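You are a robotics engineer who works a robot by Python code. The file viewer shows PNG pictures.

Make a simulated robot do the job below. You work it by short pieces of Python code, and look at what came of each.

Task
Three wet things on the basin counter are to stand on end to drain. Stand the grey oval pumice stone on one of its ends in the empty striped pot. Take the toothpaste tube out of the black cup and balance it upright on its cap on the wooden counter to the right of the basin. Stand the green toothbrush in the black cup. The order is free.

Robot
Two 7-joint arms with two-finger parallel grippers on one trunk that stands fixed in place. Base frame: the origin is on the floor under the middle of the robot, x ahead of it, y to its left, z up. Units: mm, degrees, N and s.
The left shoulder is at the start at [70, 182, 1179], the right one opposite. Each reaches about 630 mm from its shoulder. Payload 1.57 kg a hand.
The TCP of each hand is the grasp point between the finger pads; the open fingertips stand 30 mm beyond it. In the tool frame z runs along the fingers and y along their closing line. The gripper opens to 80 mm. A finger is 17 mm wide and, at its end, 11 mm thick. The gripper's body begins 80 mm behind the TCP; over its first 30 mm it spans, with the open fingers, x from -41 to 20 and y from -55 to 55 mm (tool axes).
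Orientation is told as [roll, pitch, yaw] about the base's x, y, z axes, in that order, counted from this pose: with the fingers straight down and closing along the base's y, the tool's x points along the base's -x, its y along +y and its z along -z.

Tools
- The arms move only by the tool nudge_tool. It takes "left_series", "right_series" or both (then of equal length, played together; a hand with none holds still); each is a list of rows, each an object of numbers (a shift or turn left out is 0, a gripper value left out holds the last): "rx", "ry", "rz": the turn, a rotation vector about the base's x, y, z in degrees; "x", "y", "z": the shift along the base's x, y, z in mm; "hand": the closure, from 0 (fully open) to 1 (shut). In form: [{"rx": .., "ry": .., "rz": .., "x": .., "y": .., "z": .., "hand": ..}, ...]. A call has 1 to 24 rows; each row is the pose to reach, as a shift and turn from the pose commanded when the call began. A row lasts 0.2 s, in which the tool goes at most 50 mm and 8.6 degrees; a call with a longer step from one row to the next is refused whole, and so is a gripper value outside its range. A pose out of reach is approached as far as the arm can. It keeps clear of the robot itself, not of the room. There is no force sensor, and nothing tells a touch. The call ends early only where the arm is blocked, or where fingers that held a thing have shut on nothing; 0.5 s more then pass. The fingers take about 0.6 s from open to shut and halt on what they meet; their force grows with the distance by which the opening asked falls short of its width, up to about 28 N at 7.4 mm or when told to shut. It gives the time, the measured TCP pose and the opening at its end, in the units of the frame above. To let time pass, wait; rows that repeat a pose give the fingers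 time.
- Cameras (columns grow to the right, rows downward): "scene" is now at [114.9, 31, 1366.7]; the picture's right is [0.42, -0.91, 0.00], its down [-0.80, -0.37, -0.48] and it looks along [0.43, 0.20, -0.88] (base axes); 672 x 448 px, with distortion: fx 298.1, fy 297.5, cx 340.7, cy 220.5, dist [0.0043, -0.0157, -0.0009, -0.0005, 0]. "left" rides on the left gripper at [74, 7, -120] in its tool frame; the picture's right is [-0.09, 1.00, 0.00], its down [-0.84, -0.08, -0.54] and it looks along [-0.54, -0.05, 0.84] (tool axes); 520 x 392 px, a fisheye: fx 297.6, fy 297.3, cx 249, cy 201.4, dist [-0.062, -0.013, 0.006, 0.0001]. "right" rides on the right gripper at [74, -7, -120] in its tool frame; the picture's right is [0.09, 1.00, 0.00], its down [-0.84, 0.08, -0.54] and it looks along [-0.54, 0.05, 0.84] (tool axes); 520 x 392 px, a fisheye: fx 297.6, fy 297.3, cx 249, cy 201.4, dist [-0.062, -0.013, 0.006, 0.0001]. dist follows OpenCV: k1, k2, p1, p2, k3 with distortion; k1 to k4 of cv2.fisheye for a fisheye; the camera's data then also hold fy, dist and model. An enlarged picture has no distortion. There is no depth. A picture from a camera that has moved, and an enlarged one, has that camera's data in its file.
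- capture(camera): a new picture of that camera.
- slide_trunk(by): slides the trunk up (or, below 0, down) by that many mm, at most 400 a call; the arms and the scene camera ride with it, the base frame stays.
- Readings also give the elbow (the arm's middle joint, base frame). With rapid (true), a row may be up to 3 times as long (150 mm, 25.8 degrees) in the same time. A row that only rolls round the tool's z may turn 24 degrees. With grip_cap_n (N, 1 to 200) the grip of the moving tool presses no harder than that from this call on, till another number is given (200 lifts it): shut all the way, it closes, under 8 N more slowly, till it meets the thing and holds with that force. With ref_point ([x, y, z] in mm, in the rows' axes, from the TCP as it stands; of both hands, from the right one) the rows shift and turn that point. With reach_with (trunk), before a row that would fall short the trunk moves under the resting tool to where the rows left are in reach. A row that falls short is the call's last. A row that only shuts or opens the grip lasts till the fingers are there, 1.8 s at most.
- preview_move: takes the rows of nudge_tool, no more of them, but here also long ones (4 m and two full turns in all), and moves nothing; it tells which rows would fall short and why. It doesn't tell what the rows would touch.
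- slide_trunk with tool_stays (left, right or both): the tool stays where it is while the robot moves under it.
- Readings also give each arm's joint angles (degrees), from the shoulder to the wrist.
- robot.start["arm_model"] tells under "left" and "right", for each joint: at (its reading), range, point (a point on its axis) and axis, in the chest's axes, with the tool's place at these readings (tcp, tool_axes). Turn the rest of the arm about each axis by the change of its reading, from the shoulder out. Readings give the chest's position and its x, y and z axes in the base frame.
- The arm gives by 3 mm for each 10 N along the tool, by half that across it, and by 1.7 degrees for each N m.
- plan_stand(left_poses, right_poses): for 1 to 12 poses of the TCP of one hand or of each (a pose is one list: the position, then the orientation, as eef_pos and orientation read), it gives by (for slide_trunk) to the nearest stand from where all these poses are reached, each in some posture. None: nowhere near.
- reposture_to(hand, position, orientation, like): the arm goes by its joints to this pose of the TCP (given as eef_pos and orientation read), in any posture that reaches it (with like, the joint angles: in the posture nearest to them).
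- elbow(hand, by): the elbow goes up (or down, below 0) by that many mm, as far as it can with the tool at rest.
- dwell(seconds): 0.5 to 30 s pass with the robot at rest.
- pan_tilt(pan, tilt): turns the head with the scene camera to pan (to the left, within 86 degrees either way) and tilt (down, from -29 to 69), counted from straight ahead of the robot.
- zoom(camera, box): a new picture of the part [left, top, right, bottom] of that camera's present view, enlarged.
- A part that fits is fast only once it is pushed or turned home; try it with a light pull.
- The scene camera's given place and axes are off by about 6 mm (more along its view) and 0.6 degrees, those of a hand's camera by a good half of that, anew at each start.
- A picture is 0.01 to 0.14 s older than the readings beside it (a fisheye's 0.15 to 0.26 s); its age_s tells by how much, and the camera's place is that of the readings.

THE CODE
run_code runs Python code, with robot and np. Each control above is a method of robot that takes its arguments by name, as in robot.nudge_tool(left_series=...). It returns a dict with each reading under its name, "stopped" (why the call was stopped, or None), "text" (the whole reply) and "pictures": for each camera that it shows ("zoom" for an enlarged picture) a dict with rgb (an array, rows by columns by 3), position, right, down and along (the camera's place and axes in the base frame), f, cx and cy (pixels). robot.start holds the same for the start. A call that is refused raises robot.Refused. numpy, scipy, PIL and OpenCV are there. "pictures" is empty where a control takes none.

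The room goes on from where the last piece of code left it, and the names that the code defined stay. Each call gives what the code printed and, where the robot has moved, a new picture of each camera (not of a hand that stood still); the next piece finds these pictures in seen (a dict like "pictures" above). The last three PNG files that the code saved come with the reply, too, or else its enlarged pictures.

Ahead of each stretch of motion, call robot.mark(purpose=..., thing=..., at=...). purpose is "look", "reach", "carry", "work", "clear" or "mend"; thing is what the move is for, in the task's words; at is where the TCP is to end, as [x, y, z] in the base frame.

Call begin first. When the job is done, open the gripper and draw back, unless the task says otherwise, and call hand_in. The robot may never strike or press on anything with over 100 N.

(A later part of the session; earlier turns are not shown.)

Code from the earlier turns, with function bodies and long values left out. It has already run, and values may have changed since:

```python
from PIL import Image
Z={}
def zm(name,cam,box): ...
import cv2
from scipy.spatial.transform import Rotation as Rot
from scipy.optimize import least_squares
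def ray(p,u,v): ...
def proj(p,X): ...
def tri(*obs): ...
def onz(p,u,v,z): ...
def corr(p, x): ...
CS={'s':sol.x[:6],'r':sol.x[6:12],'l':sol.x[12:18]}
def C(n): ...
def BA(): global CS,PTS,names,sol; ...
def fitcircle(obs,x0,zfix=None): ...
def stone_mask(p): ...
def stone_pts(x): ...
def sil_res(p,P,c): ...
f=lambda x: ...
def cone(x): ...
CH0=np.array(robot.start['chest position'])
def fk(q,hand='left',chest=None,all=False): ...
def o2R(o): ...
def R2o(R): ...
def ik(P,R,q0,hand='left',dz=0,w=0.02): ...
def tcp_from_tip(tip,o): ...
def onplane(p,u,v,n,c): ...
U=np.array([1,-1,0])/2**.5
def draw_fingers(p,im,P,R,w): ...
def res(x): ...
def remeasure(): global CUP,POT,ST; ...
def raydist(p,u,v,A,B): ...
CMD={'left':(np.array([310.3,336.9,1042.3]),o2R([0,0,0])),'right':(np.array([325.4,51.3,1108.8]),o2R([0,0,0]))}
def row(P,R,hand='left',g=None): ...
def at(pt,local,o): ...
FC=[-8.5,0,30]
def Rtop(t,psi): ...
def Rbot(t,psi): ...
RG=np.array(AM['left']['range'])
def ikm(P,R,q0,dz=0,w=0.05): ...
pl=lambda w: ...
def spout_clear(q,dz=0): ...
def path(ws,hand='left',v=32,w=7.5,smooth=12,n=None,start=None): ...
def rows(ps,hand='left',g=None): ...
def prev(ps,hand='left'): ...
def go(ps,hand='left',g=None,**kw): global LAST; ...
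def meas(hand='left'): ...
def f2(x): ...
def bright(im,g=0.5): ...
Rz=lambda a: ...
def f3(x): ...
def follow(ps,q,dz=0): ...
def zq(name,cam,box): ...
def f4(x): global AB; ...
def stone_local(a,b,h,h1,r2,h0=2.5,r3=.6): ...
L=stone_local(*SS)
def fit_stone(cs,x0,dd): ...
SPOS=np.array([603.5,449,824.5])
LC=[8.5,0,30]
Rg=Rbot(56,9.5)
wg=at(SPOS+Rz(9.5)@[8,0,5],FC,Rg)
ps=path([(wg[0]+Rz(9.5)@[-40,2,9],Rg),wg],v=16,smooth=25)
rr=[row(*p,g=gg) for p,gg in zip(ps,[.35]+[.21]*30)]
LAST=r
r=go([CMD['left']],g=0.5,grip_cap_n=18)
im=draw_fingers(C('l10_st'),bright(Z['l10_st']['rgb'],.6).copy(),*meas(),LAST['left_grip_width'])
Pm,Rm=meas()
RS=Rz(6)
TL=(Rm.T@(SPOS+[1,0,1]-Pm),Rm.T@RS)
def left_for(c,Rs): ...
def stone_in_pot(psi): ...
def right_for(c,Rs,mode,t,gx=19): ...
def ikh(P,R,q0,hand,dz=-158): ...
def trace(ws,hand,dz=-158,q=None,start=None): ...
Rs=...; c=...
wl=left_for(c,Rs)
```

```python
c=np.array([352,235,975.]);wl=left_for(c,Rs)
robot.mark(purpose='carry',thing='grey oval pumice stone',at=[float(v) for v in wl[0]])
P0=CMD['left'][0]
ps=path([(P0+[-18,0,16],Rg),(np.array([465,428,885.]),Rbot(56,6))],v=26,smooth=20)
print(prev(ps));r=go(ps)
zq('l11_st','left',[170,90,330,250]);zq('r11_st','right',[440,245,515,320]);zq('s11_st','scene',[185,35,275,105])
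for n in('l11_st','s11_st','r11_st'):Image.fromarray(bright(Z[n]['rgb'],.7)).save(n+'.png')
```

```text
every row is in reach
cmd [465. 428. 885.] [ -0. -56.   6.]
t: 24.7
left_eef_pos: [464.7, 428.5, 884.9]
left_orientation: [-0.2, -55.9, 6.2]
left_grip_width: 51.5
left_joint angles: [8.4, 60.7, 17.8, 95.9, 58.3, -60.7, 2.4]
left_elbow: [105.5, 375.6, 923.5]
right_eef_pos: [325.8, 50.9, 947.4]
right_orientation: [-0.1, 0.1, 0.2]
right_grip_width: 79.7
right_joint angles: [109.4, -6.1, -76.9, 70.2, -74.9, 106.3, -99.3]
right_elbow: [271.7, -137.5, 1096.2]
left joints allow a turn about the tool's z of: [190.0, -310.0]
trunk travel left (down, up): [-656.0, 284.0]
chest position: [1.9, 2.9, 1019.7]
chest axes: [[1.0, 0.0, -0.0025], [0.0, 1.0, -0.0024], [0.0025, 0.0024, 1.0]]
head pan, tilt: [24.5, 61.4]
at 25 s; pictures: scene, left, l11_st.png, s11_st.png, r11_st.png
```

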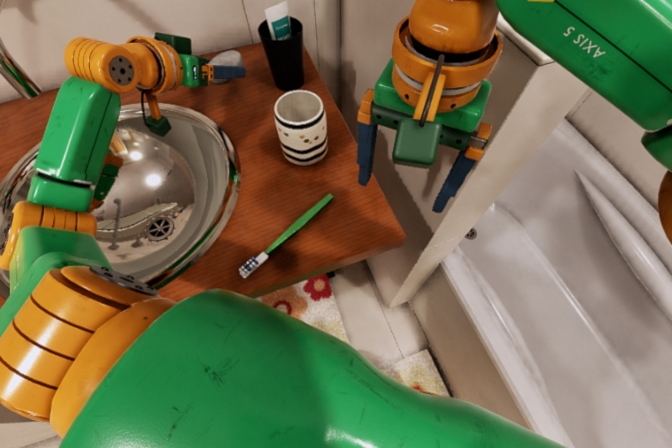

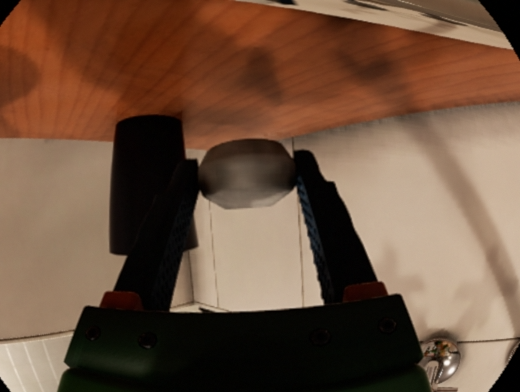

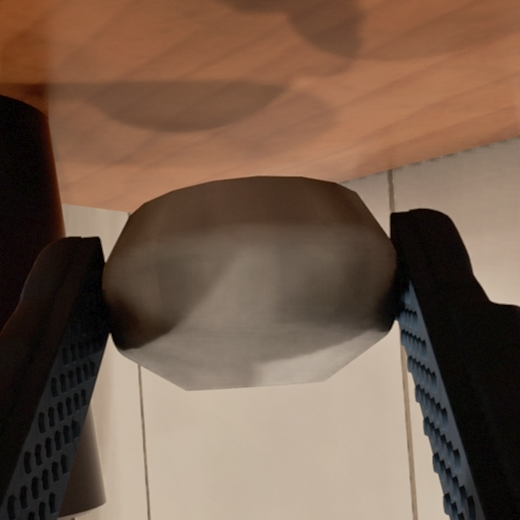

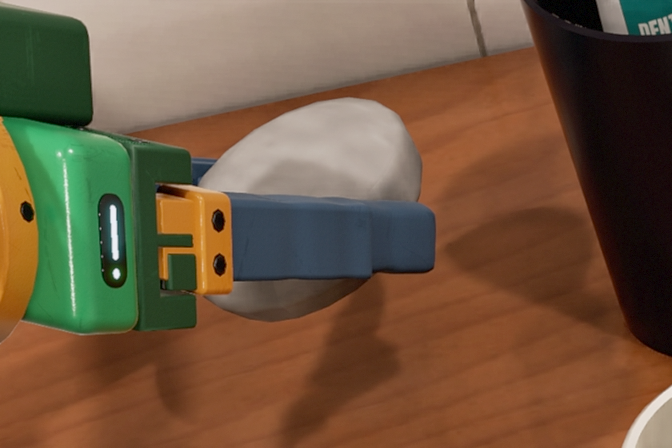

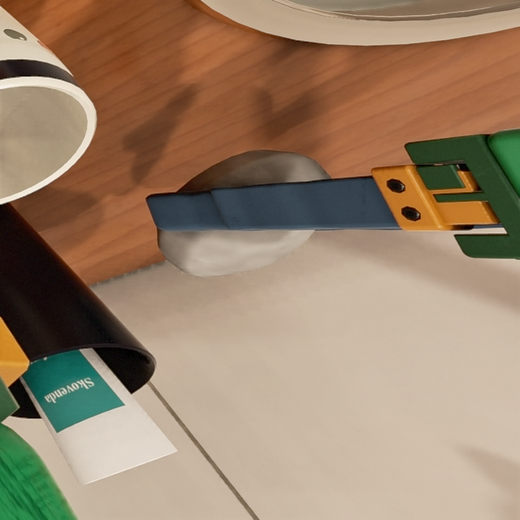

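```python
c11={'l11_st':np.array([(103,285),(108,255),(131,215),(158,197),(197,183),(255,176),(305,178),(340,184),(357,194),(388,238),(395,325),(326,380),(190,390),(122,351)],float),
's11_st':np.array([(200,180),(232,148),(275,119),(315,102),(350,97),(378,102),(400,117),(420,156),(422,180),(416,200),(365,282),(325,307),(275,321),(240,318),(215,308)],float),
'r11_st':np.array([(157,240),(162,256),(182,271),(208,277),(250,270),(290,254),(312,235),(328,174),(310,157),(270,149),(240,153),(205,170),(180,189)],float)}
Pm,Rm=meas();x=fit_stone(c11,np.r_[Pm+Rm@TL[0],3,0,0],np.array([10,10,10,20,6,6]))
Rst=Rz(x[3])@Rot.from_euler('xy',x[4:6],degrees=True).as_matrix()
print(TL[0],Rm.T@(x[:3]-Pm))
r=robot.slide_trunk(by=60);LAST=r;print(r['text'])
```

```text
[484.85 429.26 872.54  -3.41   0.58  -0.69] 3.9210182705010213
[-1.74  0.27 26.33] [-1.04 -1.34 23.59]
t: 26.0
left_eef_pos: [465.1, 428.8, 943.9]
left_orientation: [-0.1, -55.9, 6.2]
left_grip_width: 51.5
left_joint angles: [8.1, 61.8, 17.0, 95.7, 58.9, -59.6, 3.0]
left_elbow: [104.5, 379.2, 986.8]
right_eef_pos: [326.5, 51.2, 1006.5]
right_orientation: [-0.2, 0.2, 0.2]
right_grip_width: 79.7
right_joint angles: [109.4, -6.3, -76.8, 69.9, -75.0, 106.4, -99.5]
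right_elbow: [272.9, -135.2, 1156.1]
trunk travel left (down, up): [-716.0, 224.0]
chest position: [2.5, 2.6, 1078.7]
chest axes: [[1.0, 0.0, -0.0027], [0.0, 1.0, -0.0024], [0.0027, 0.0024, 1.0]]
head pan, tilt: [24.5, 61.4]
at 26 s; pictures: scene, right, left, a.png
```

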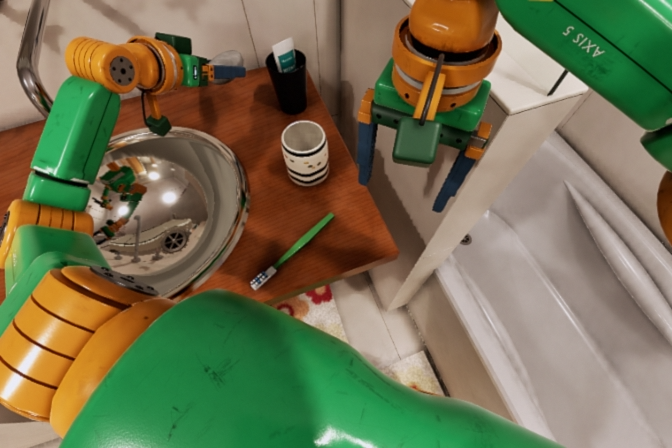

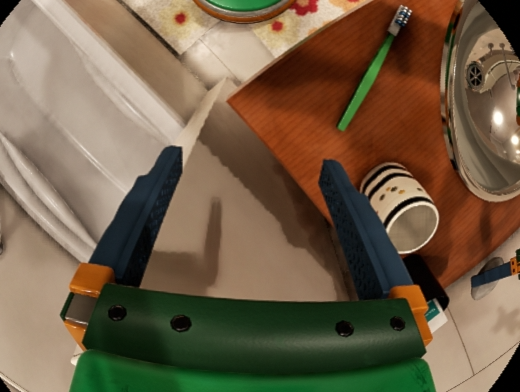

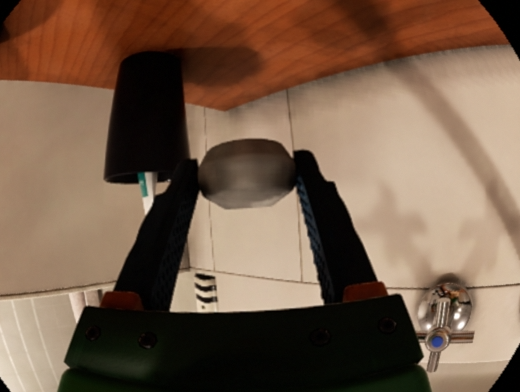

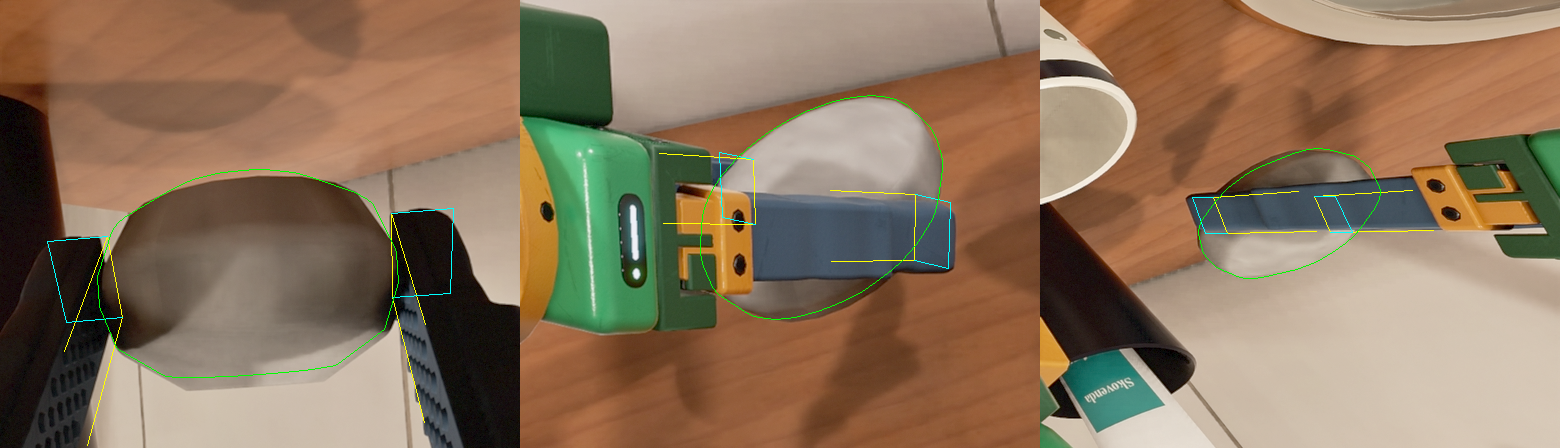

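```python
TL=(Rm.T@(x[:3]-Pm),Rm.T@Rst);DZ=-99
CMD['left']=(CMD['left'][0]+[0,0,60],CMD['left'][1]);CMD['right']=(np.array([325.4,51.3,1007.5]),o2R([0,0,0]))
c=np.array([355,235,980.]);Rs=Rz(-54)@Rot.from_euler('y',-20,degrees=True).as_matrix();wl=left_for(c,Rs)
for t,psi in((41,57),(42,57),(43,57),(44,57),(43,54),(43,60),(45,57)):
    wh=right_for(c,Rs,Rbot,t);w1=right_for([412.3,234.3,962],stone_in_pot(psi),Rbot,t);w2=right_for([412.3,234.3,873],stone_in_pot(psi),Rbot,t)
    wp=(wh[0]-45*wh[1][:,2],wh[1]);wlb=(wl[0]-70*wl[1][:,2],wl[1])
    print(t,psi,robot.preview_move(right_series=[row(*w,'right') for w in(wp,wh,wh,w1,w2)],left_series=[row(*w) for w in(wl,wl,wlb,wlb,wlb)])['text'][:190])
trace([wp,wh,w1,w2],'right',DZ);trace([wl],'left',DZ)
pl_=path([(np.array([400,340,985.]),Rbot(66,-18)),wl],n=15,smooth=30);pr_=path([wp],'right',n=15)
q=np.array(LAST['left_joint angles'])
for a,b in zip(pl_,pr_):
    q,e=ikh(*a,q,'left',DZ)
    box=b[0]+np.array([[xx,yy,zz] for xx in(-46,20) for yy in(-55,55) for zz in(-77,-130)]+[[-35,0,-170],[-35,0,-210]])@b[1].T
    print(a[0].round(),round(spout_clear(q,DZ)),b[0].round(),'partition',round(321.5-(box@U).max()))
```

```text
41 57 every row is in reach
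42 57 every row is in reach
43 57 every row is in reach
44 57 every row is in reach
43 54 every row is in reach
43 60 every row is in reach
45 57 every row is in reach
     [  65.   21.  -66.  109. -110.   34. -103.] 0.0 elbow,wrist [[268.0, -238.0, 996.0], [322.0, -52.0, 1058.0]] cam [ 256.   39. 1016.]
     [  65.   10.  -69.   98. -114.   32. -104.] 0.0 elbow,wrist [[274.0, -197.0, 993.0], [330.0, -9.0, 1047.0]] cam [ 264.   82. 1005.]
     [ 100.  -17.  -80.   64. -104.   60. -152.] 0.0 elbow,wrist [[272.0, -96.0, 1119.0], [323.0, 97.0, 1157.0]] cam [ 323.   97. 1037.]
     [  88.  -15.  -91.   68. -116.   50. -144.] 0.0 elbow,wrist [[278.0, -101.0, 1072.0], [323.0, 97.0, 1068.0]] cam [323.  97. 948.]
     [-12.  38.  51. 119. 108. -82. -39.] 0.0 elbow,wrist [[53.0, 332.0, 917.0], [200.0, 399.0, 1040.0]] cam [237. 352. 936.]
[462. 423. 947.] 57 [ 326.   54. 1007.] partition 55
[455. 414. 951.] 58 [ 328.   59. 1007.] partition 53
[444. 400. 958.] 60 [ 331.   67. 1007.] partition 49
[434. 385. 964.] 60 [ 334.   74. 1007.] partition 46
[423. 371. 970.] 61 [ 336.   82. 1007.] partition 43
[413. 357. 975.] 62 [ 339.   89. 1007.] partition 41
[403. 343. 979.] 65 [ 342.   97. 1007.] partition 40
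[393. 330. 982.] 68 [ 344.  105. 1007.] partition 39
[384. 316. 984.] 68 [ 347.  112. 1007.] partition 38
[374. 302. 985.] 67 [ 350.  120. 1007.] partition 39
[365. 289. 985.] 67 [ 353.  127. 1007.] partition 36
[356. 276. 985.] 66 [ 355.  135. 1007.] partition 33
[348. 264. 985.] 66 [ 358.  142. 1007.] partition 31
[343. 256. 985.] 66 [ 359.  146. 1007.] partition 30
[340. 253. 985.] 66 [ 360.  148. 1007.] partition 30
at 26 s; pictures: scene
```

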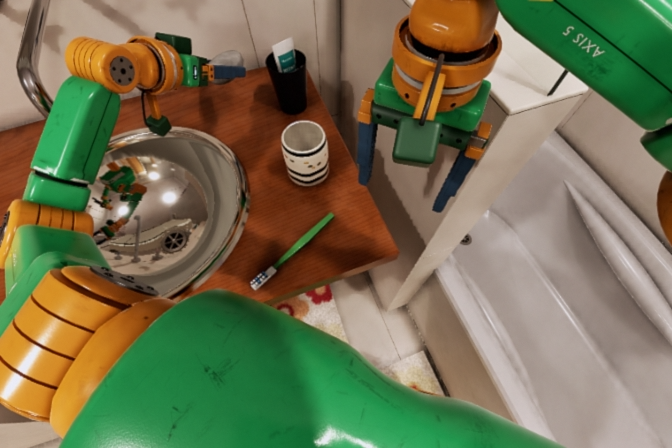

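```python
for t,psi in((38,57),(39,57),(40,57),(41,57)):
    wh=right_for(c,Rs,Rbot,t);w1=right_for([412.3,234.3,962],stone_in_pot(psi),Rbot,t);w2=right_for([412.3,234.3,873],stone_in_pot(psi),Rbot,t)
    wp=(wh[0]-45*wh[1][:,2],wh[1])
    print(t,psi,robot.preview_move(right_series=[row(*w,'right') for w in(wp,wh,wh,w1,w2)],left_series=[row(*w) for w in(wl,wl,wlb,wlb,wlb)])['text'][:150])
def go2(pl_,pr_,gl=None,gr=None,**kw):
    global LAST
    r=robot.nudge_tool(left_series=rows(pl_,'left',gl),right_series=rows(pr_,'right',gr),**kw);LAST=r
    CMD['left']=pl_[-1];CMD['right']=pr_[-1]
    for p in(pl_[-1],pr_[-1]):print('cmd',p[0].round(1),R2o(p[1]).round(1))
    print(r['text']);return r
pr_=path([wp],'right',n=15)
robot.mark(purpose='carry',thing='grey oval pumice stone',at=[float(v) for v in wl[0]])
r=go2(pl_,pr_,None,(0,0.38))
zq('r12_st','right',[160,80,340,260]);zq('s12_st','scene',[200,70,380,210]);zq('l12_st','left',[150,80,350,280])
for n in('l12_st','s12_st','r12_st'):Image.fromarray(bright(Z[n]['rgb'],.7)).save(n+'.png')
```

```text
38 57 right hand would fall short: row 4, 5 (row 4: joint 2 at its end (1 is at the shoulder); short by 4.0 mm and 4.0 degrees; another posture of the arm r
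39 57 every row is in reach
40 57 every row is in reach
41 57 every row is in reach
cmd [340.  252.6 985. ] [-14.2 -74.4 -31.7]
cmd [ 365.2  148.1 1007.8] [ 74.6 -13.   -3.2]
t: 30.2
left_eef_pos: [340.4, 251.8, 985.8]
left_orientation: [-14.4, -74.3, -31.4]
left_grip_width: 51.5
left_joint angles: [-13.1, 39.1, 50.7, 118.6, 109.2, -81.1, -39.5]
left_elbow: [47.8, 332.0, 918.5]
right_eef_pos: [363.6, 147.2, 1006.6]
right_orientation: [74.7, -13.2, -3.2]
right_grip_width: 48.9
right_joint angles: [66.4, 20.0, -65.8, 103.4, -96.0, 35.0, -116.3]
right_elbow: [269.7, -239.6, 1003.7]
left joints allow a turn about the tool's z of: [130.0, -240.0]
right joints allow a turn about the tool's z of: [300.0, -50.0]
trunk travel left (down, up): [-716.0, 224.0]
chest position: [1.7, 2.2, 1078.6]
chest axes: [[1.0, 0.0, -0.002], [0.0, 1.0, -0.0015], [0.002, 0.0015, 1.0]]
head pan, tilt: [24.5, 61.4]
at 30 s; pictures: scene, right, left, l12_st.png, s12_st.png, r12_st.png
```

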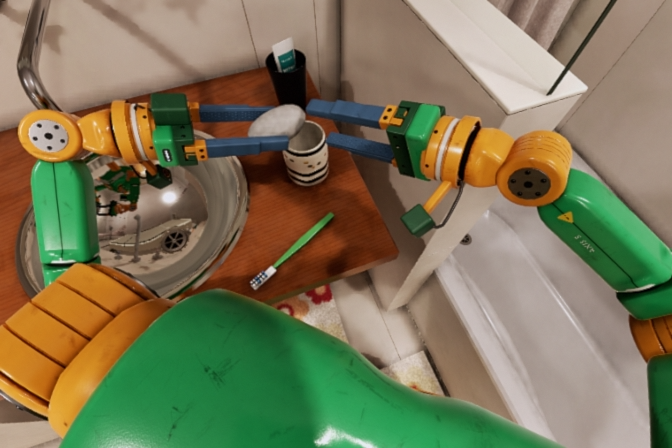

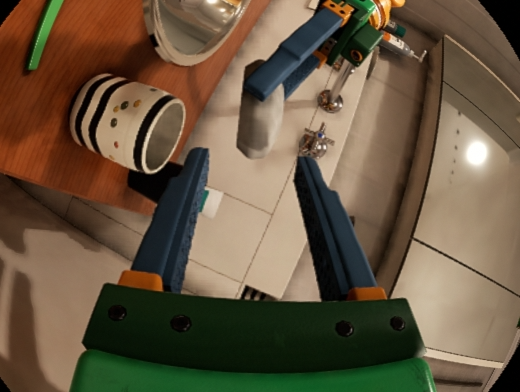

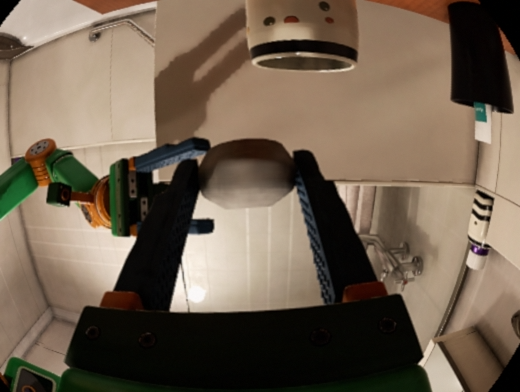

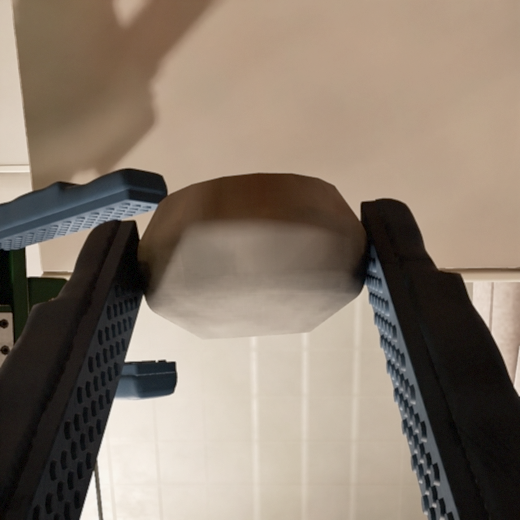

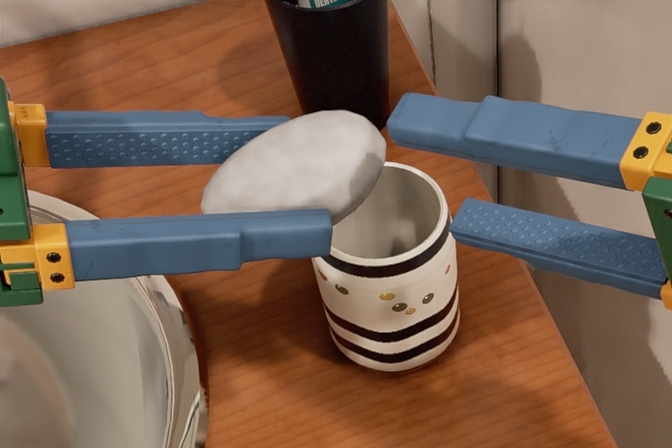

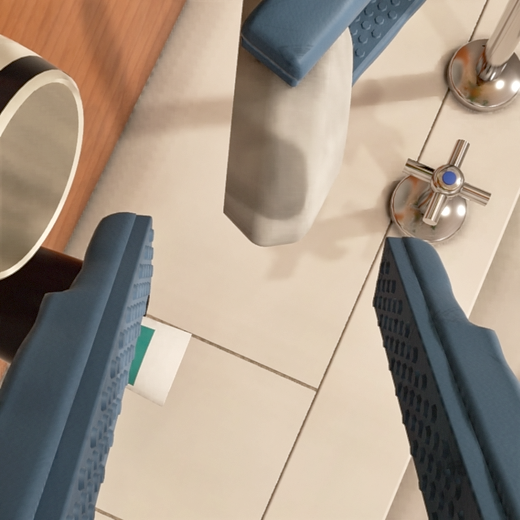

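```python
zq('r12b','right',[205,52,315,165]);zq('s12b','scene',[235,90,345,165])
Pm,Rm=meas();cs=Pm+Rm@TL[0];Rst=Rm@TL[1]
for n in('r12b','s12b'):
    im=bright(Z[n]['rgb'],.8).copy()
    draw_fingers(C(n),im,*meas(),LAST['left_grip_width']);draw_fingers(C(n),im,*meas('right'),LAST['right_grip_width'])
    cv2.polylines(im,[cv2.convexHull(proj(C(n),L@Rst.T+cs).astype(np.int32))],True,(0,255,0),1)
    Image.fromarray(im).save(n+'.png')
print(Rst.T@(C('r12b')['position']-cs))
```

```text
[ 124.09 -180.     -7.92]
at 30 s; pictures: r12b.png, s12b.png
```

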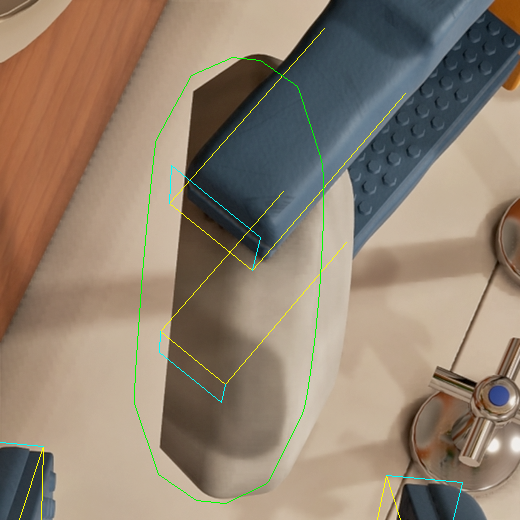

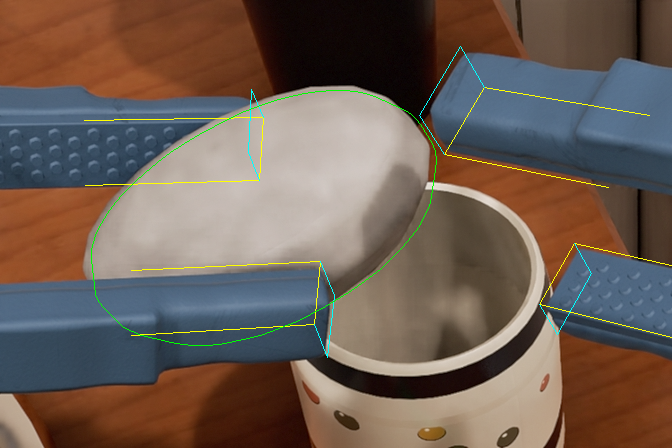

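```python
Pr,Rr=meas('right');off=CMD['right'][0]-Pr;print(off)
csr=cs+Rst@[-.5,-.3,3.7]+3.5*Rr[:,2]
wh=right_for(csr,Rst,Rbot,41,gx=17);wh=(wh[0]+off*.7,wh[1])
robot.mark(purpose='reach',thing='grey oval pumice stone',at=[float(v) for v in wh[0]])
ps=path([wh],'right',v=14);print(prev(ps,'right'));r=go(ps,'right',g=(.38,.46))
zq('r13','right',[180,70,320,210]);zq('s13','scene',[235,90,345,165]);zq('l13','left',[150,80,350,280])
```

```text
[1.62 0.93 1.17]
every row is in reach
cmd [370.  197.3 999.4] [ 74.6 -12.8  -3.2]
t: 32.1
left_eef_pos: [340.4, 251.8, 985.8]
left_orientation: [-14.4, -74.3, -31.4]
left_grip_width: 51.5
left_joint angles: [-13.1, 39.1, 50.7, 118.7, 109.2, -81.1, -39.4]
left_elbow: [47.8, 332.0, 918.5]
right_eef_pos: [368.0, 195.9, 999.3]
right_orientation: [74.4, -12.9, -3.1]
right_grip_width: 43.2
right_joint angles: [67.7, 8.0, -68.9, 91.8, -99.8, 32.9, -116.1]
right_elbow: [278.4, -189.0, 1004.3]
right joints allow a turn about the tool's z of: [300.0, -50.0]
trunk travel left (down, up): [-716.0, 224.0]
chest position: [1.7, 2.5, 1078.5]
chest axes: [[1.0, 0.0, -0.002], [0.0, 1.0, -0.0019], [0.002, 0.0019, 1.0]]
head pan, tilt: [24.5, 61.4]
at 32 s; pictures: scene, right, r13.png, s13.png, l13.png
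```

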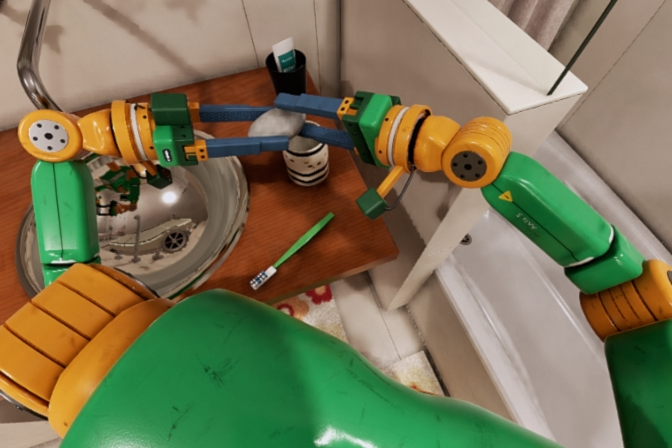

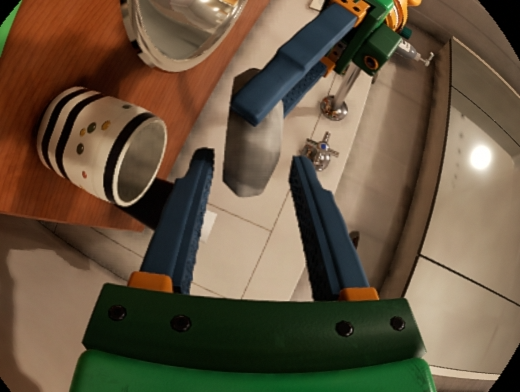

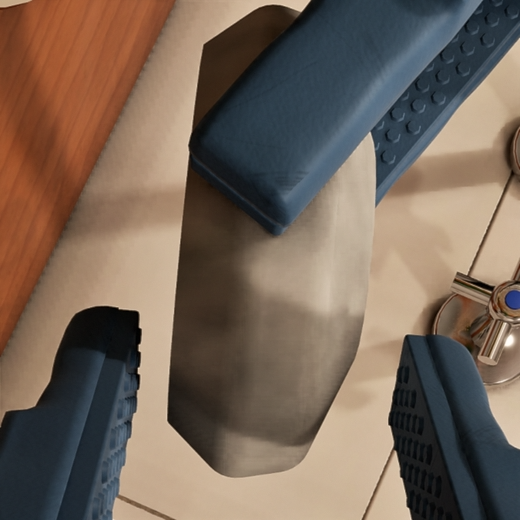

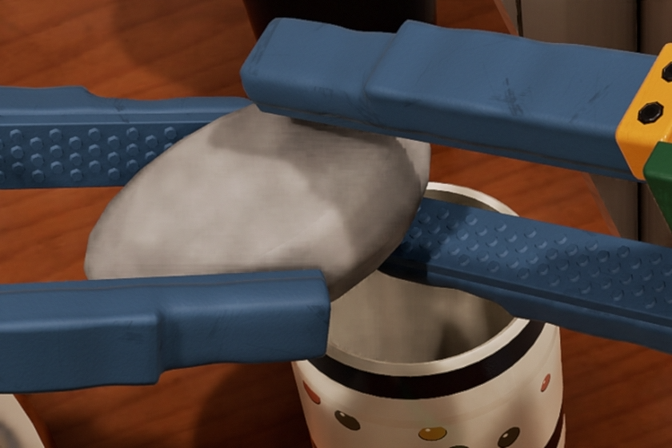

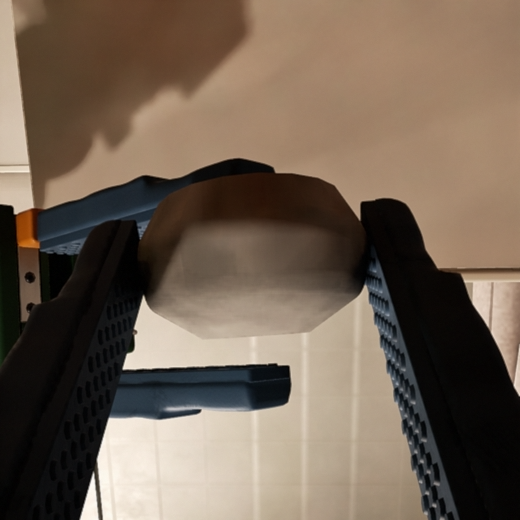

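```python
w=(CMD['right'][0]+Rst@[-3.2,0,-.8],CMD['right'][1])
r=robot.nudge_tool(right_series=[row(*w,'right',.5),row(*w,'right',.55),row(*w,'right',.85)],grip_cap_n=15);LAST=r;CMD['right']=w;print(r['text'])
zq('r14','right',[180,70,320,210]);zq('s14','scene',[235,90,345,165])
```

```text
t: 33.6
left_eef_pos: [340.2, 251.9, 985.6]
left_orientation: [-14.0, -74.1, -31.7]
left_grip_width: 51.5
left_joint angles: [-13.1, 39.2, 50.7, 118.8, 109.2, -81.2, -39.4]
left_elbow: [47.8, 332.0, 918.5]
right_eef_pos: [367.7, 199.1, 996.8]
right_orientation: [74.7, -12.5, -3.1]
right_grip_width: 29.8
right_joint angles: [67.3, 7.5, -69.1, 91.5, -100.2, 32.5, -115.9]
right_elbow: [278.5, -188.8, 999.8]
right joints allow a turn about the tool's z of: [280.0, -60.0]
trunk travel left (down, up): [-716.0, 224.0]
chest position: [1.7, 2.5, 1078.5]
chest axes: [[1.0, 0.0, -0.0021], [0.0, 1.0, -0.0019], [0.0021, 0.0019, 1.0]]
head pan, tilt: [24.5, 61.4]
at 34 s; pictures: scene, right, r14.png, s14.png
```

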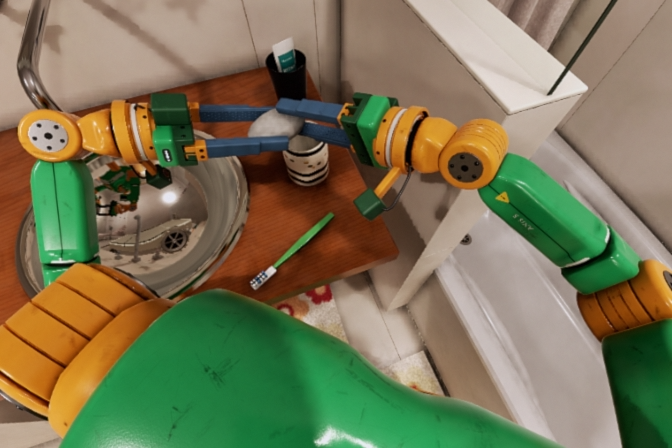

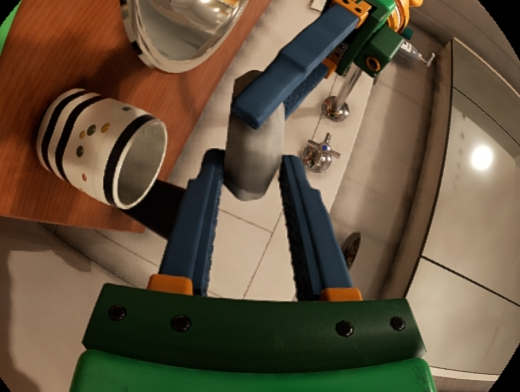

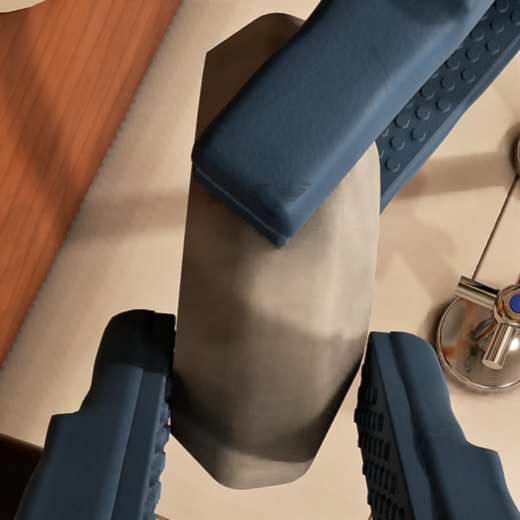

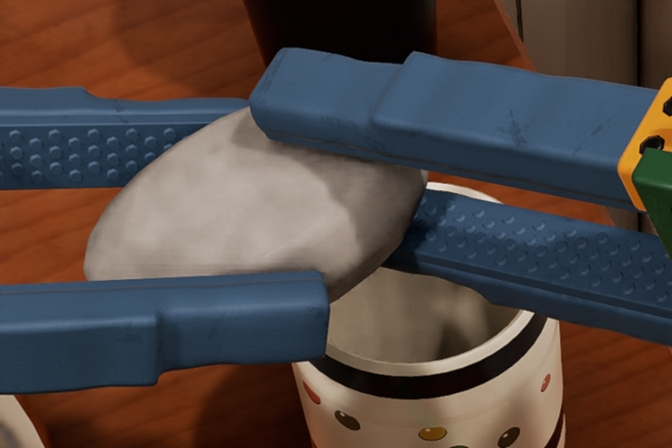

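```python
Pr,Rr=meas('right');TR=(Rr.T@(csr-Pr),Rr.T@Rst);print(TR[0],'corner in stone',TR[1].T@(np.array(LC)-TR[0]))
def right_hold(c,Rs):
    R=Rs@TR[1].T;return np.array(c,float)-R@TR[0],R
w1=right_hold([412.3,234.3,965],stone_in_pot(57))
P0,R0_=CMD['left'];wwait=(np.array([420,365,1015.]),Rbot(60,-30))
pl_=path([(P0+Rst[:,2]*45-10*R0_[:,2],R0_),wwait],n=17,smooth=15)
pr_=[CMD['right']]*4+path([w1],'right',n=13)
q=np.array(LAST['left_joint angles'])
for a,b in zip(pl_,pr_):
    q,e=ikh(*a,q,'left',DZ)
    S=(L@TR[1].T+TR[0])@b[1].T+b[0]
    FL=a[0]+np.array([[xx,yy,zz] for xx in(-8.5,8.5) for yy in(-46,-34,34,46) for zz in np.arange(-80,31,10)])@a[1].T
    FR=b[0]+np.array([[xx,yy,zz] for xx in(-8.5,8.5) for yy in(-30,-15,15,30) for zz in np.arange(-80,31,10)])@b[1].T
    print(a[0].round(),round(spout_clear(q,DZ)),'stone low',S[:,2].min().round(),'L-stone',np.linalg.norm(FL[:,None]-S,axis=2).min().round(),'L-R',np.linalg.norm(FL[:,None]-FR,axis=2).min().round())
print(robot.preview_move(left_series=rows(pl_),right_series=rows(pr_,'right'))['text'])
print(robot.capture(camera='right')['text'])
```

```text
[17.87  0.58 40.23] corner in stone [13.86  0.41 -0.64]
[339. 254. 989.] 66 stone low 961.0 L-stone 7.0 L-R 27.0
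[336. 257. 996.] 66 stone low 961.0 L-stone 6.0 L-R 26.0
[ 332.  262. 1007.] 68 stone low 961.0 L-stone 9.0 L-R 28.0
[ 330.  267. 1017.] 70 stone low 961.0 L-stone 14.0 L-R 28.0
[ 330.  273. 1024.] 72 stone low 959.0 L-stone 22.0 L-R 29.0
[ 334.  281. 1027.] 71 stone low 955.0 L-stone 24.0 L-R 27.0
[ 342.  289. 1027.] 68 stone low 949.0 L-stone 26.0 L-R 23.0
[ 351.  298. 1026.] 62 stone low 943.0 L-stone 28.0 L-R 18.0
[ 360.  306. 1024.] 56 stone low 938.0 L-stone 31.0 L-R 17.0
[ 369.  315. 1023.] 51 stone low 934.0 L-stone 31.0 L-R 17.0
[ 378.  324. 1022.] 46 stone low 930.0 L-stone 31.0 L-R 20.0
[ 387.  333. 1020.] 42 stone low 927.0 L-stone 35.0 L-R 24.0
[ 396.  341. 1019.] 39 stone low 924.0 L-stone 40.0 L-R 31.0
[ 405.  350. 1017.] 38 stone low 923.0 L-stone 46.0 L-R 40.0
[ 412.  358. 1016.] 37 stone low 922.0 L-stone 52.0 L-R 48.0
[ 417.  363. 1015.] 37 stone low 923.0 L-stone 56.0 L-R 54.0
[ 420.  365. 1015.] 37 stone low 923.0 L-stone 58.0 L-R 57.0
every row is in reach
taken
at 34 s; pictures: scene
```

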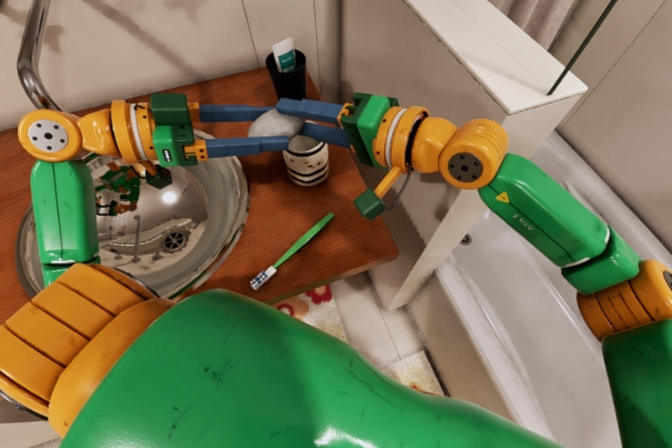

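```python
robot.mark(purpose='clear',thing='grey oval pumice stone',at=[420,365,1015])
r=go([CMD['left']],g=0.16)
zq('r15','right',[180,70,320,210])
```

```text
cmd [340.  252.6 985. ] [-14.2 -74.4 -31.7]
t: 34.2
left_eef_pos: [340.1, 251.8, 985.7]
left_orientation: [-14.7, -74.4, -31.1]
left_grip_width: 67.6
left_joint angles: [-13.1, 39.0, 50.7, 118.7, 109.3, -81.2, -39.5]
left_elbow: [47.8, 332.0, 918.5]
right_eef_pos: [367.4, 198.6, 997.1]
right_orientation: [74.7, -12.7, -3.2]
right_grip_width: 29.2
right_joint angles: [67.4, 7.7, -69.1, 91.8, -100.8, 32.7, -115.2]
right_elbow: [276.2, -191.2, 1003.8]
left joints allow a turn about the tool's z of: [130.0, -240.0]
trunk travel left (down, up): [-716.0, 224.0]
chest position: [1.7, 2.5, 1078.6]
chest axes: [[1.0, 0.0, -0.002], [0.0, 1.0, -0.0018], [0.002, 0.0018, 1.0]]
head pan, tilt: [24.5, 61.4]
at 34 s; pictures: scene, left, r15.png
```

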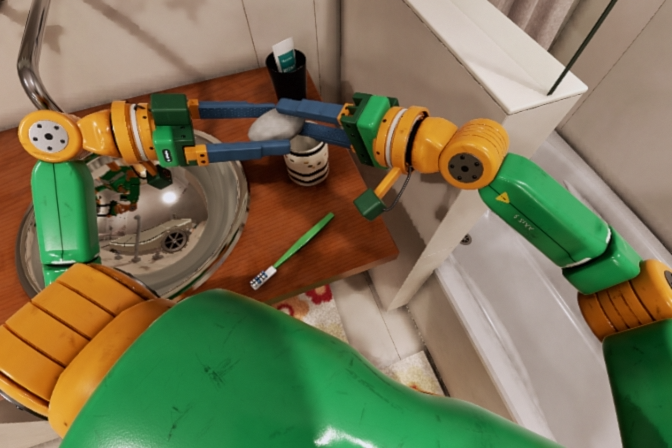

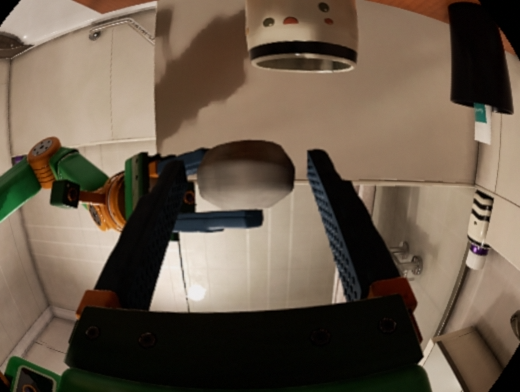

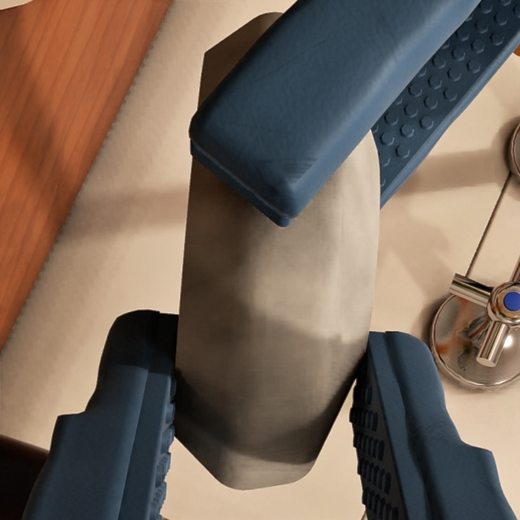

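```python
pl_=path([(P0+Rst[:,2]*42-28*R0_[:,2],R0_),wwait],n=13,smooth=18);pl_=pl_+[pl_[-1]]*4
robot.mark(purpose='carry',thing='grey oval pumice stone',at=[float(v) for v in w1[0]-[0,0,88]])
rl=[row(*p,'left',gg) for p,gg in zip(pl_,np.interp(np.arange(17),[5,12],[.16,.55]))]
r=robot.nudge_tool(left_series=rl,right_series=rows(pr_,'right'));LAST=r;CMD['left']=pl_[-1];CMD['right']=pr_[-1];print(w1[0],R2o(w1[1]));print(r['text'])
def zp(name,cam,pts,m=15):
    p=corr(robot.capture(camera=cam)['pictures'][cam],CS[cam[0]]);q=proj(p,pts);h,w=p['rgb'].shape[:2]
    b=[max(0,q[:,0].min()-m),max(0,q[:,1].min()-m),min(w,q[:,0].max()+m),min(h,q[:,1].max()+m)]
    zq(name,cam,[int(v) for v in b])
def boxp(c,r,z0,z1):return [[c[0]+a,c[1]+b,z] for a,b in((r,0),(-r,0),(0,r),(0,-r)) for z in(z0,z1)]
for cam in('scene','left','right'):zp(cam[0]+'16',cam,boxp(POT,38,895,1005),8)
```

```text
[ 405.96  223.21 1007.13] [  0.31 -40.79  56.65]
t: 38.2
left_eef_pos: [420.4, 366.3, 1015.7]
left_orientation: [0.3, -60.2, -30.2]
left_grip_width: 36.3
left_joint angles: [-3.3, 75.4, 33.1, 87.8, 109.6, -69.9, -38.7]
left_elbow: [86.6, 396.2, 1035.1]
right_eef_pos: [404.8, 222.4, 1007.6]
right_orientation: [0.3, -40.8, 56.7]
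right_grip_width: 29.2
right_joint angles: [102.6, -21.3, -79.7, 53.5, -97.9, 62.8, -158.3]
right_elbow: [259.5, -81.5, 1126.0]
left joints allow a turn about the tool's z of: [130.0, -210.0]
right joints allow a turn about the tool's z of: [330.0, -10.0]
trunk travel left (down, up): [-716.0, 224.0]
chest position: [3.3, 3.8, 1078.2]
chest axes: [[1.0, 0.0, -0.0024], [0.0, 1.0, -0.0028], [0.0024, 0.0028, 1.0]]
head pan, tilt: [24.5, 61.4]
at 38 s; pictures: scene, right, left, s16.png, l16.png, r16.png
```

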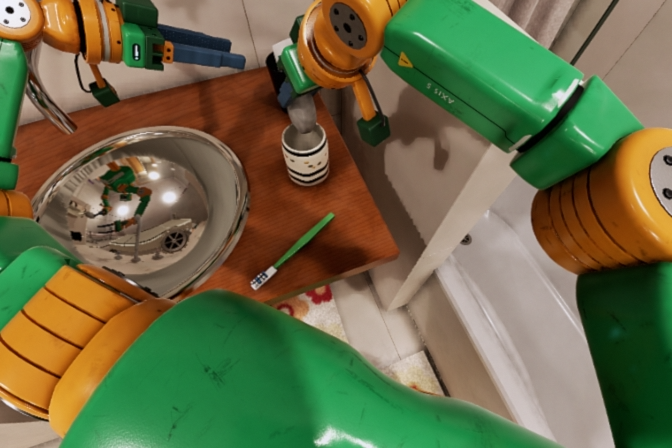

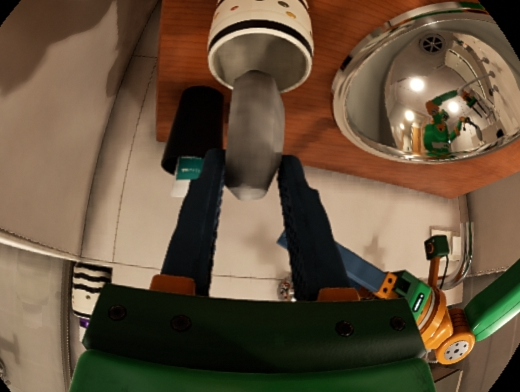

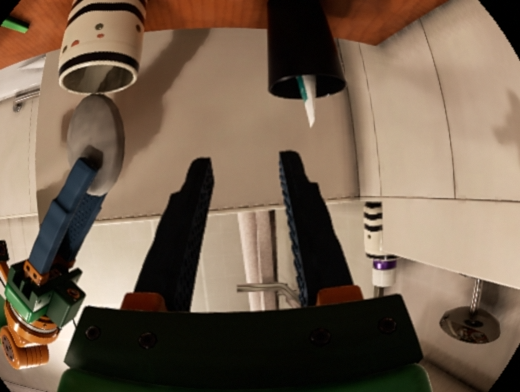

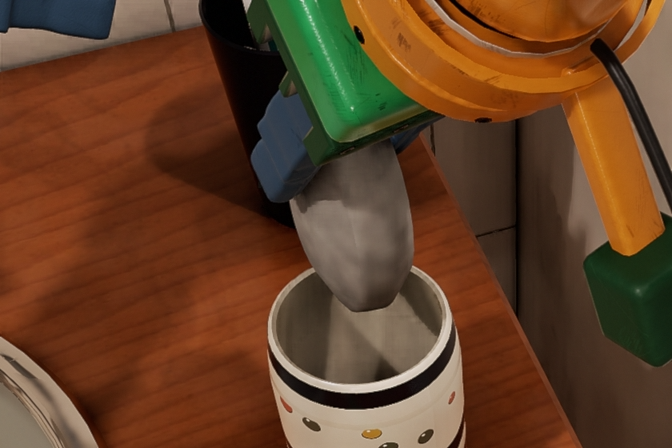

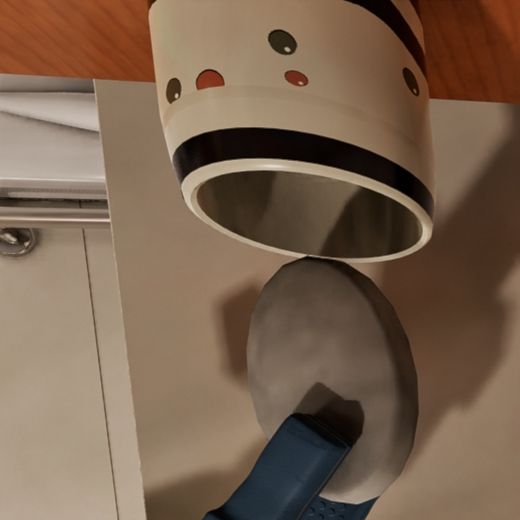

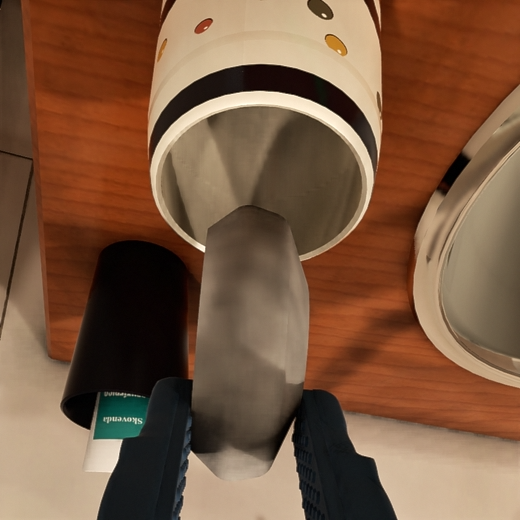

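```python
def ring(c,r,n=120):
    t=np.linspace(0,2*np.pi,n);return np.array(c[:3],float)+r*np.stack([np.cos(t),np.sin(t),0*t],1)
def fit_ring(n,sets,x0,zs=None):
    so=least_squares(lambda x:np.concatenate([sil_res(C(n),ring(x,r),np.array(p,float)) for r,p in sets]+([[(x[2]-x0[2])/zs]] if zs else [])),x0);return so.x,so.fun.round(1)
Ro,Ri=35.3,31.9
a=fit_ring('r16',[(Ri,[(262,105),(161,182),(363,182),(205,120),(320,121),(180,226),(340,230),(305,252)]),(Ro,[(262,92),(150,180),(374,180),(175,232),(345,235),(305,259)])],POT[:3]);print('right',a)
b=fit_ring('l16',[(Ri,[(275,171),(196,197),(423,231),(230,172),(360,187),(360,256),(260,243)]),(Ro,[(275,159),(182,192),(433,230),(360,262)])],POT[:3],1);print('left',b)
s_=fit_ring('s16',[(Ri,[(276,322),(444,315),(365,383),(305,366),(420,364)]),(Ro,[(268,322),(453,315),(365,393)])],POT[:3],1);print('scene',s_)
Pr,Rr=meas('right');S=(L@TR[1].T+TR[0])@Rr.T+Pr;print('stone',Pr+Rr@TR[0],'corner',Pr+Rr@LC)
for n,pc in(('r16',a[0]),('l16',b[0]),('s16',s_[0])):
    im=bright(Z[n]['rgb'],.7).copy();sh=pc-a[0]
    draw_fingers(C(n),im,Pr+sh,Rr,30);cv2.polylines(im,[cv2.convexHull(proj(C(n),S+sh).astype(np.int32))],True,(0,255,0),1)
    cv2.polylines(im,[proj(C(n),ring(pc,Ri)).round().astype(np.int32)],True,(255,0,0),1);Image.fromarray(im).save(n+'.png')
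```

```text
right (array([412.19, 236.27, 910.79]), array([-0.3,  0.6,  1.4, -2.3, -0.7,  0.2, -0.9, -0.4,  1. ,  0.8,  1.2,  0.3, -1.8, -0.2]))
left (array([412.84, 232.66, 911.41]), array([-2.4,  0.9,  1.2, -0.3, -2.6, -2.1,  0.2,  3.2,  0.2,  1. ,  0.4,  2.3]))
scene (array([413.1 , 234.41, 910.06]), array([ 2.1,  0.3, -0.4, -3.4,  1. ,  1.3,  0.4,  2.5,  0.9]))
stone [411.14 233.5  965.47] corner [411.9  233.49 979.34]
at 38 s; pictures: r16.png, l16.png, s16.png
```

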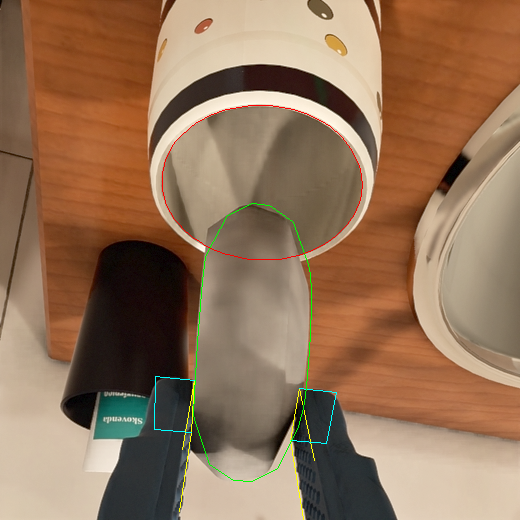

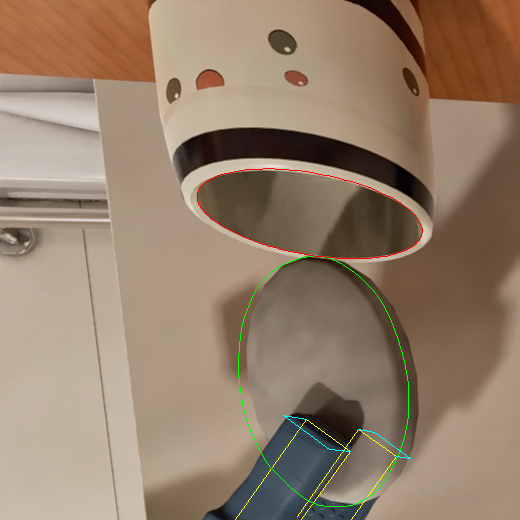

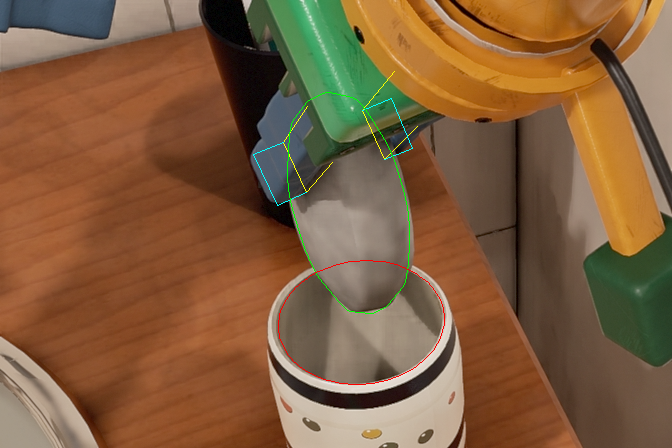

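```python
print([(Rr.T@(onplane(C('r16'),u,v,Rr[:,0],Rr[:,0]@Pr+7)-Pr)).round(1).tolist() for u,v in[(153,388),(146,415),(140,436),(121,439),(339,403),(347,432),(356,455),(374,460)]])
w2=(CMD['right'][0]+[0.85,3.6,-85.3],CMD['right'][1])
ps=path([(CMD['right'][0]+[0.4,2.2,-10],w2[1]),w2],'right',v=13,smooth=8);print(prev(ps,'right'))
r=go(ps,'right')
for cam in('scene','left','right'):zp(cam[0]+'17',cam,boxp(POT,38,890,940),8)
for n in('s17','l17','r17'):Image.fromarray(bright(Z[n]['rgb'],.7)).save(n+'.png')
```

```text
[[7.0, -25.9, 25.3], [7.0, -25.6, 8.5], [7.0, -25.5, -2.6], [7.0, -29.6, -4.8], [7.0, 26.4, 25.6], [7.0, 25.9, 8.1], [7.0, 26.2, -3.5], [7.0, 30.2, -5.3]]
every row is in reach
cmd [406.8 226.8 921.8] [  0.3 -40.8  56.6]
t: 40.5
left_eef_pos: [420.4, 366.4, 1015.7]
left_orientation: [0.3, -60.2, -30.2]
left_grip_width: 36.3
left_joint angles: [-3.3, 75.4, 33.1, 87.8, 109.6, -70.0, -38.7]
left_elbow: [86.6, 396.2, 1035.1]
right_eef_pos: [405.6, 226.0, 921.2]
right_orientation: [0.4, -40.8, 56.5]
right_grip_width: 29.2
right_joint angles: [90.9, -20.1, -90.2, 58.6, -106.7, 52.3, -152.0]
right_elbow: [265.9, -86.3, 1082.8]
right joints allow a turn about the tool's z of: [330.0, -20.0]
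trunk travel left (down, up): [-716.0, 224.0]
chest position: [3.3, 3.8, 1078.2]
chest axes: [[1.0, 0.0, -0.0024], [0.0, 1.0, -0.0029], [0.0024, 0.0029, 1.0]]
head pan, tilt: [24.5, 61.4]
at 41 s; pictures: scene, right, s17.png, l17.png, r17.png
```

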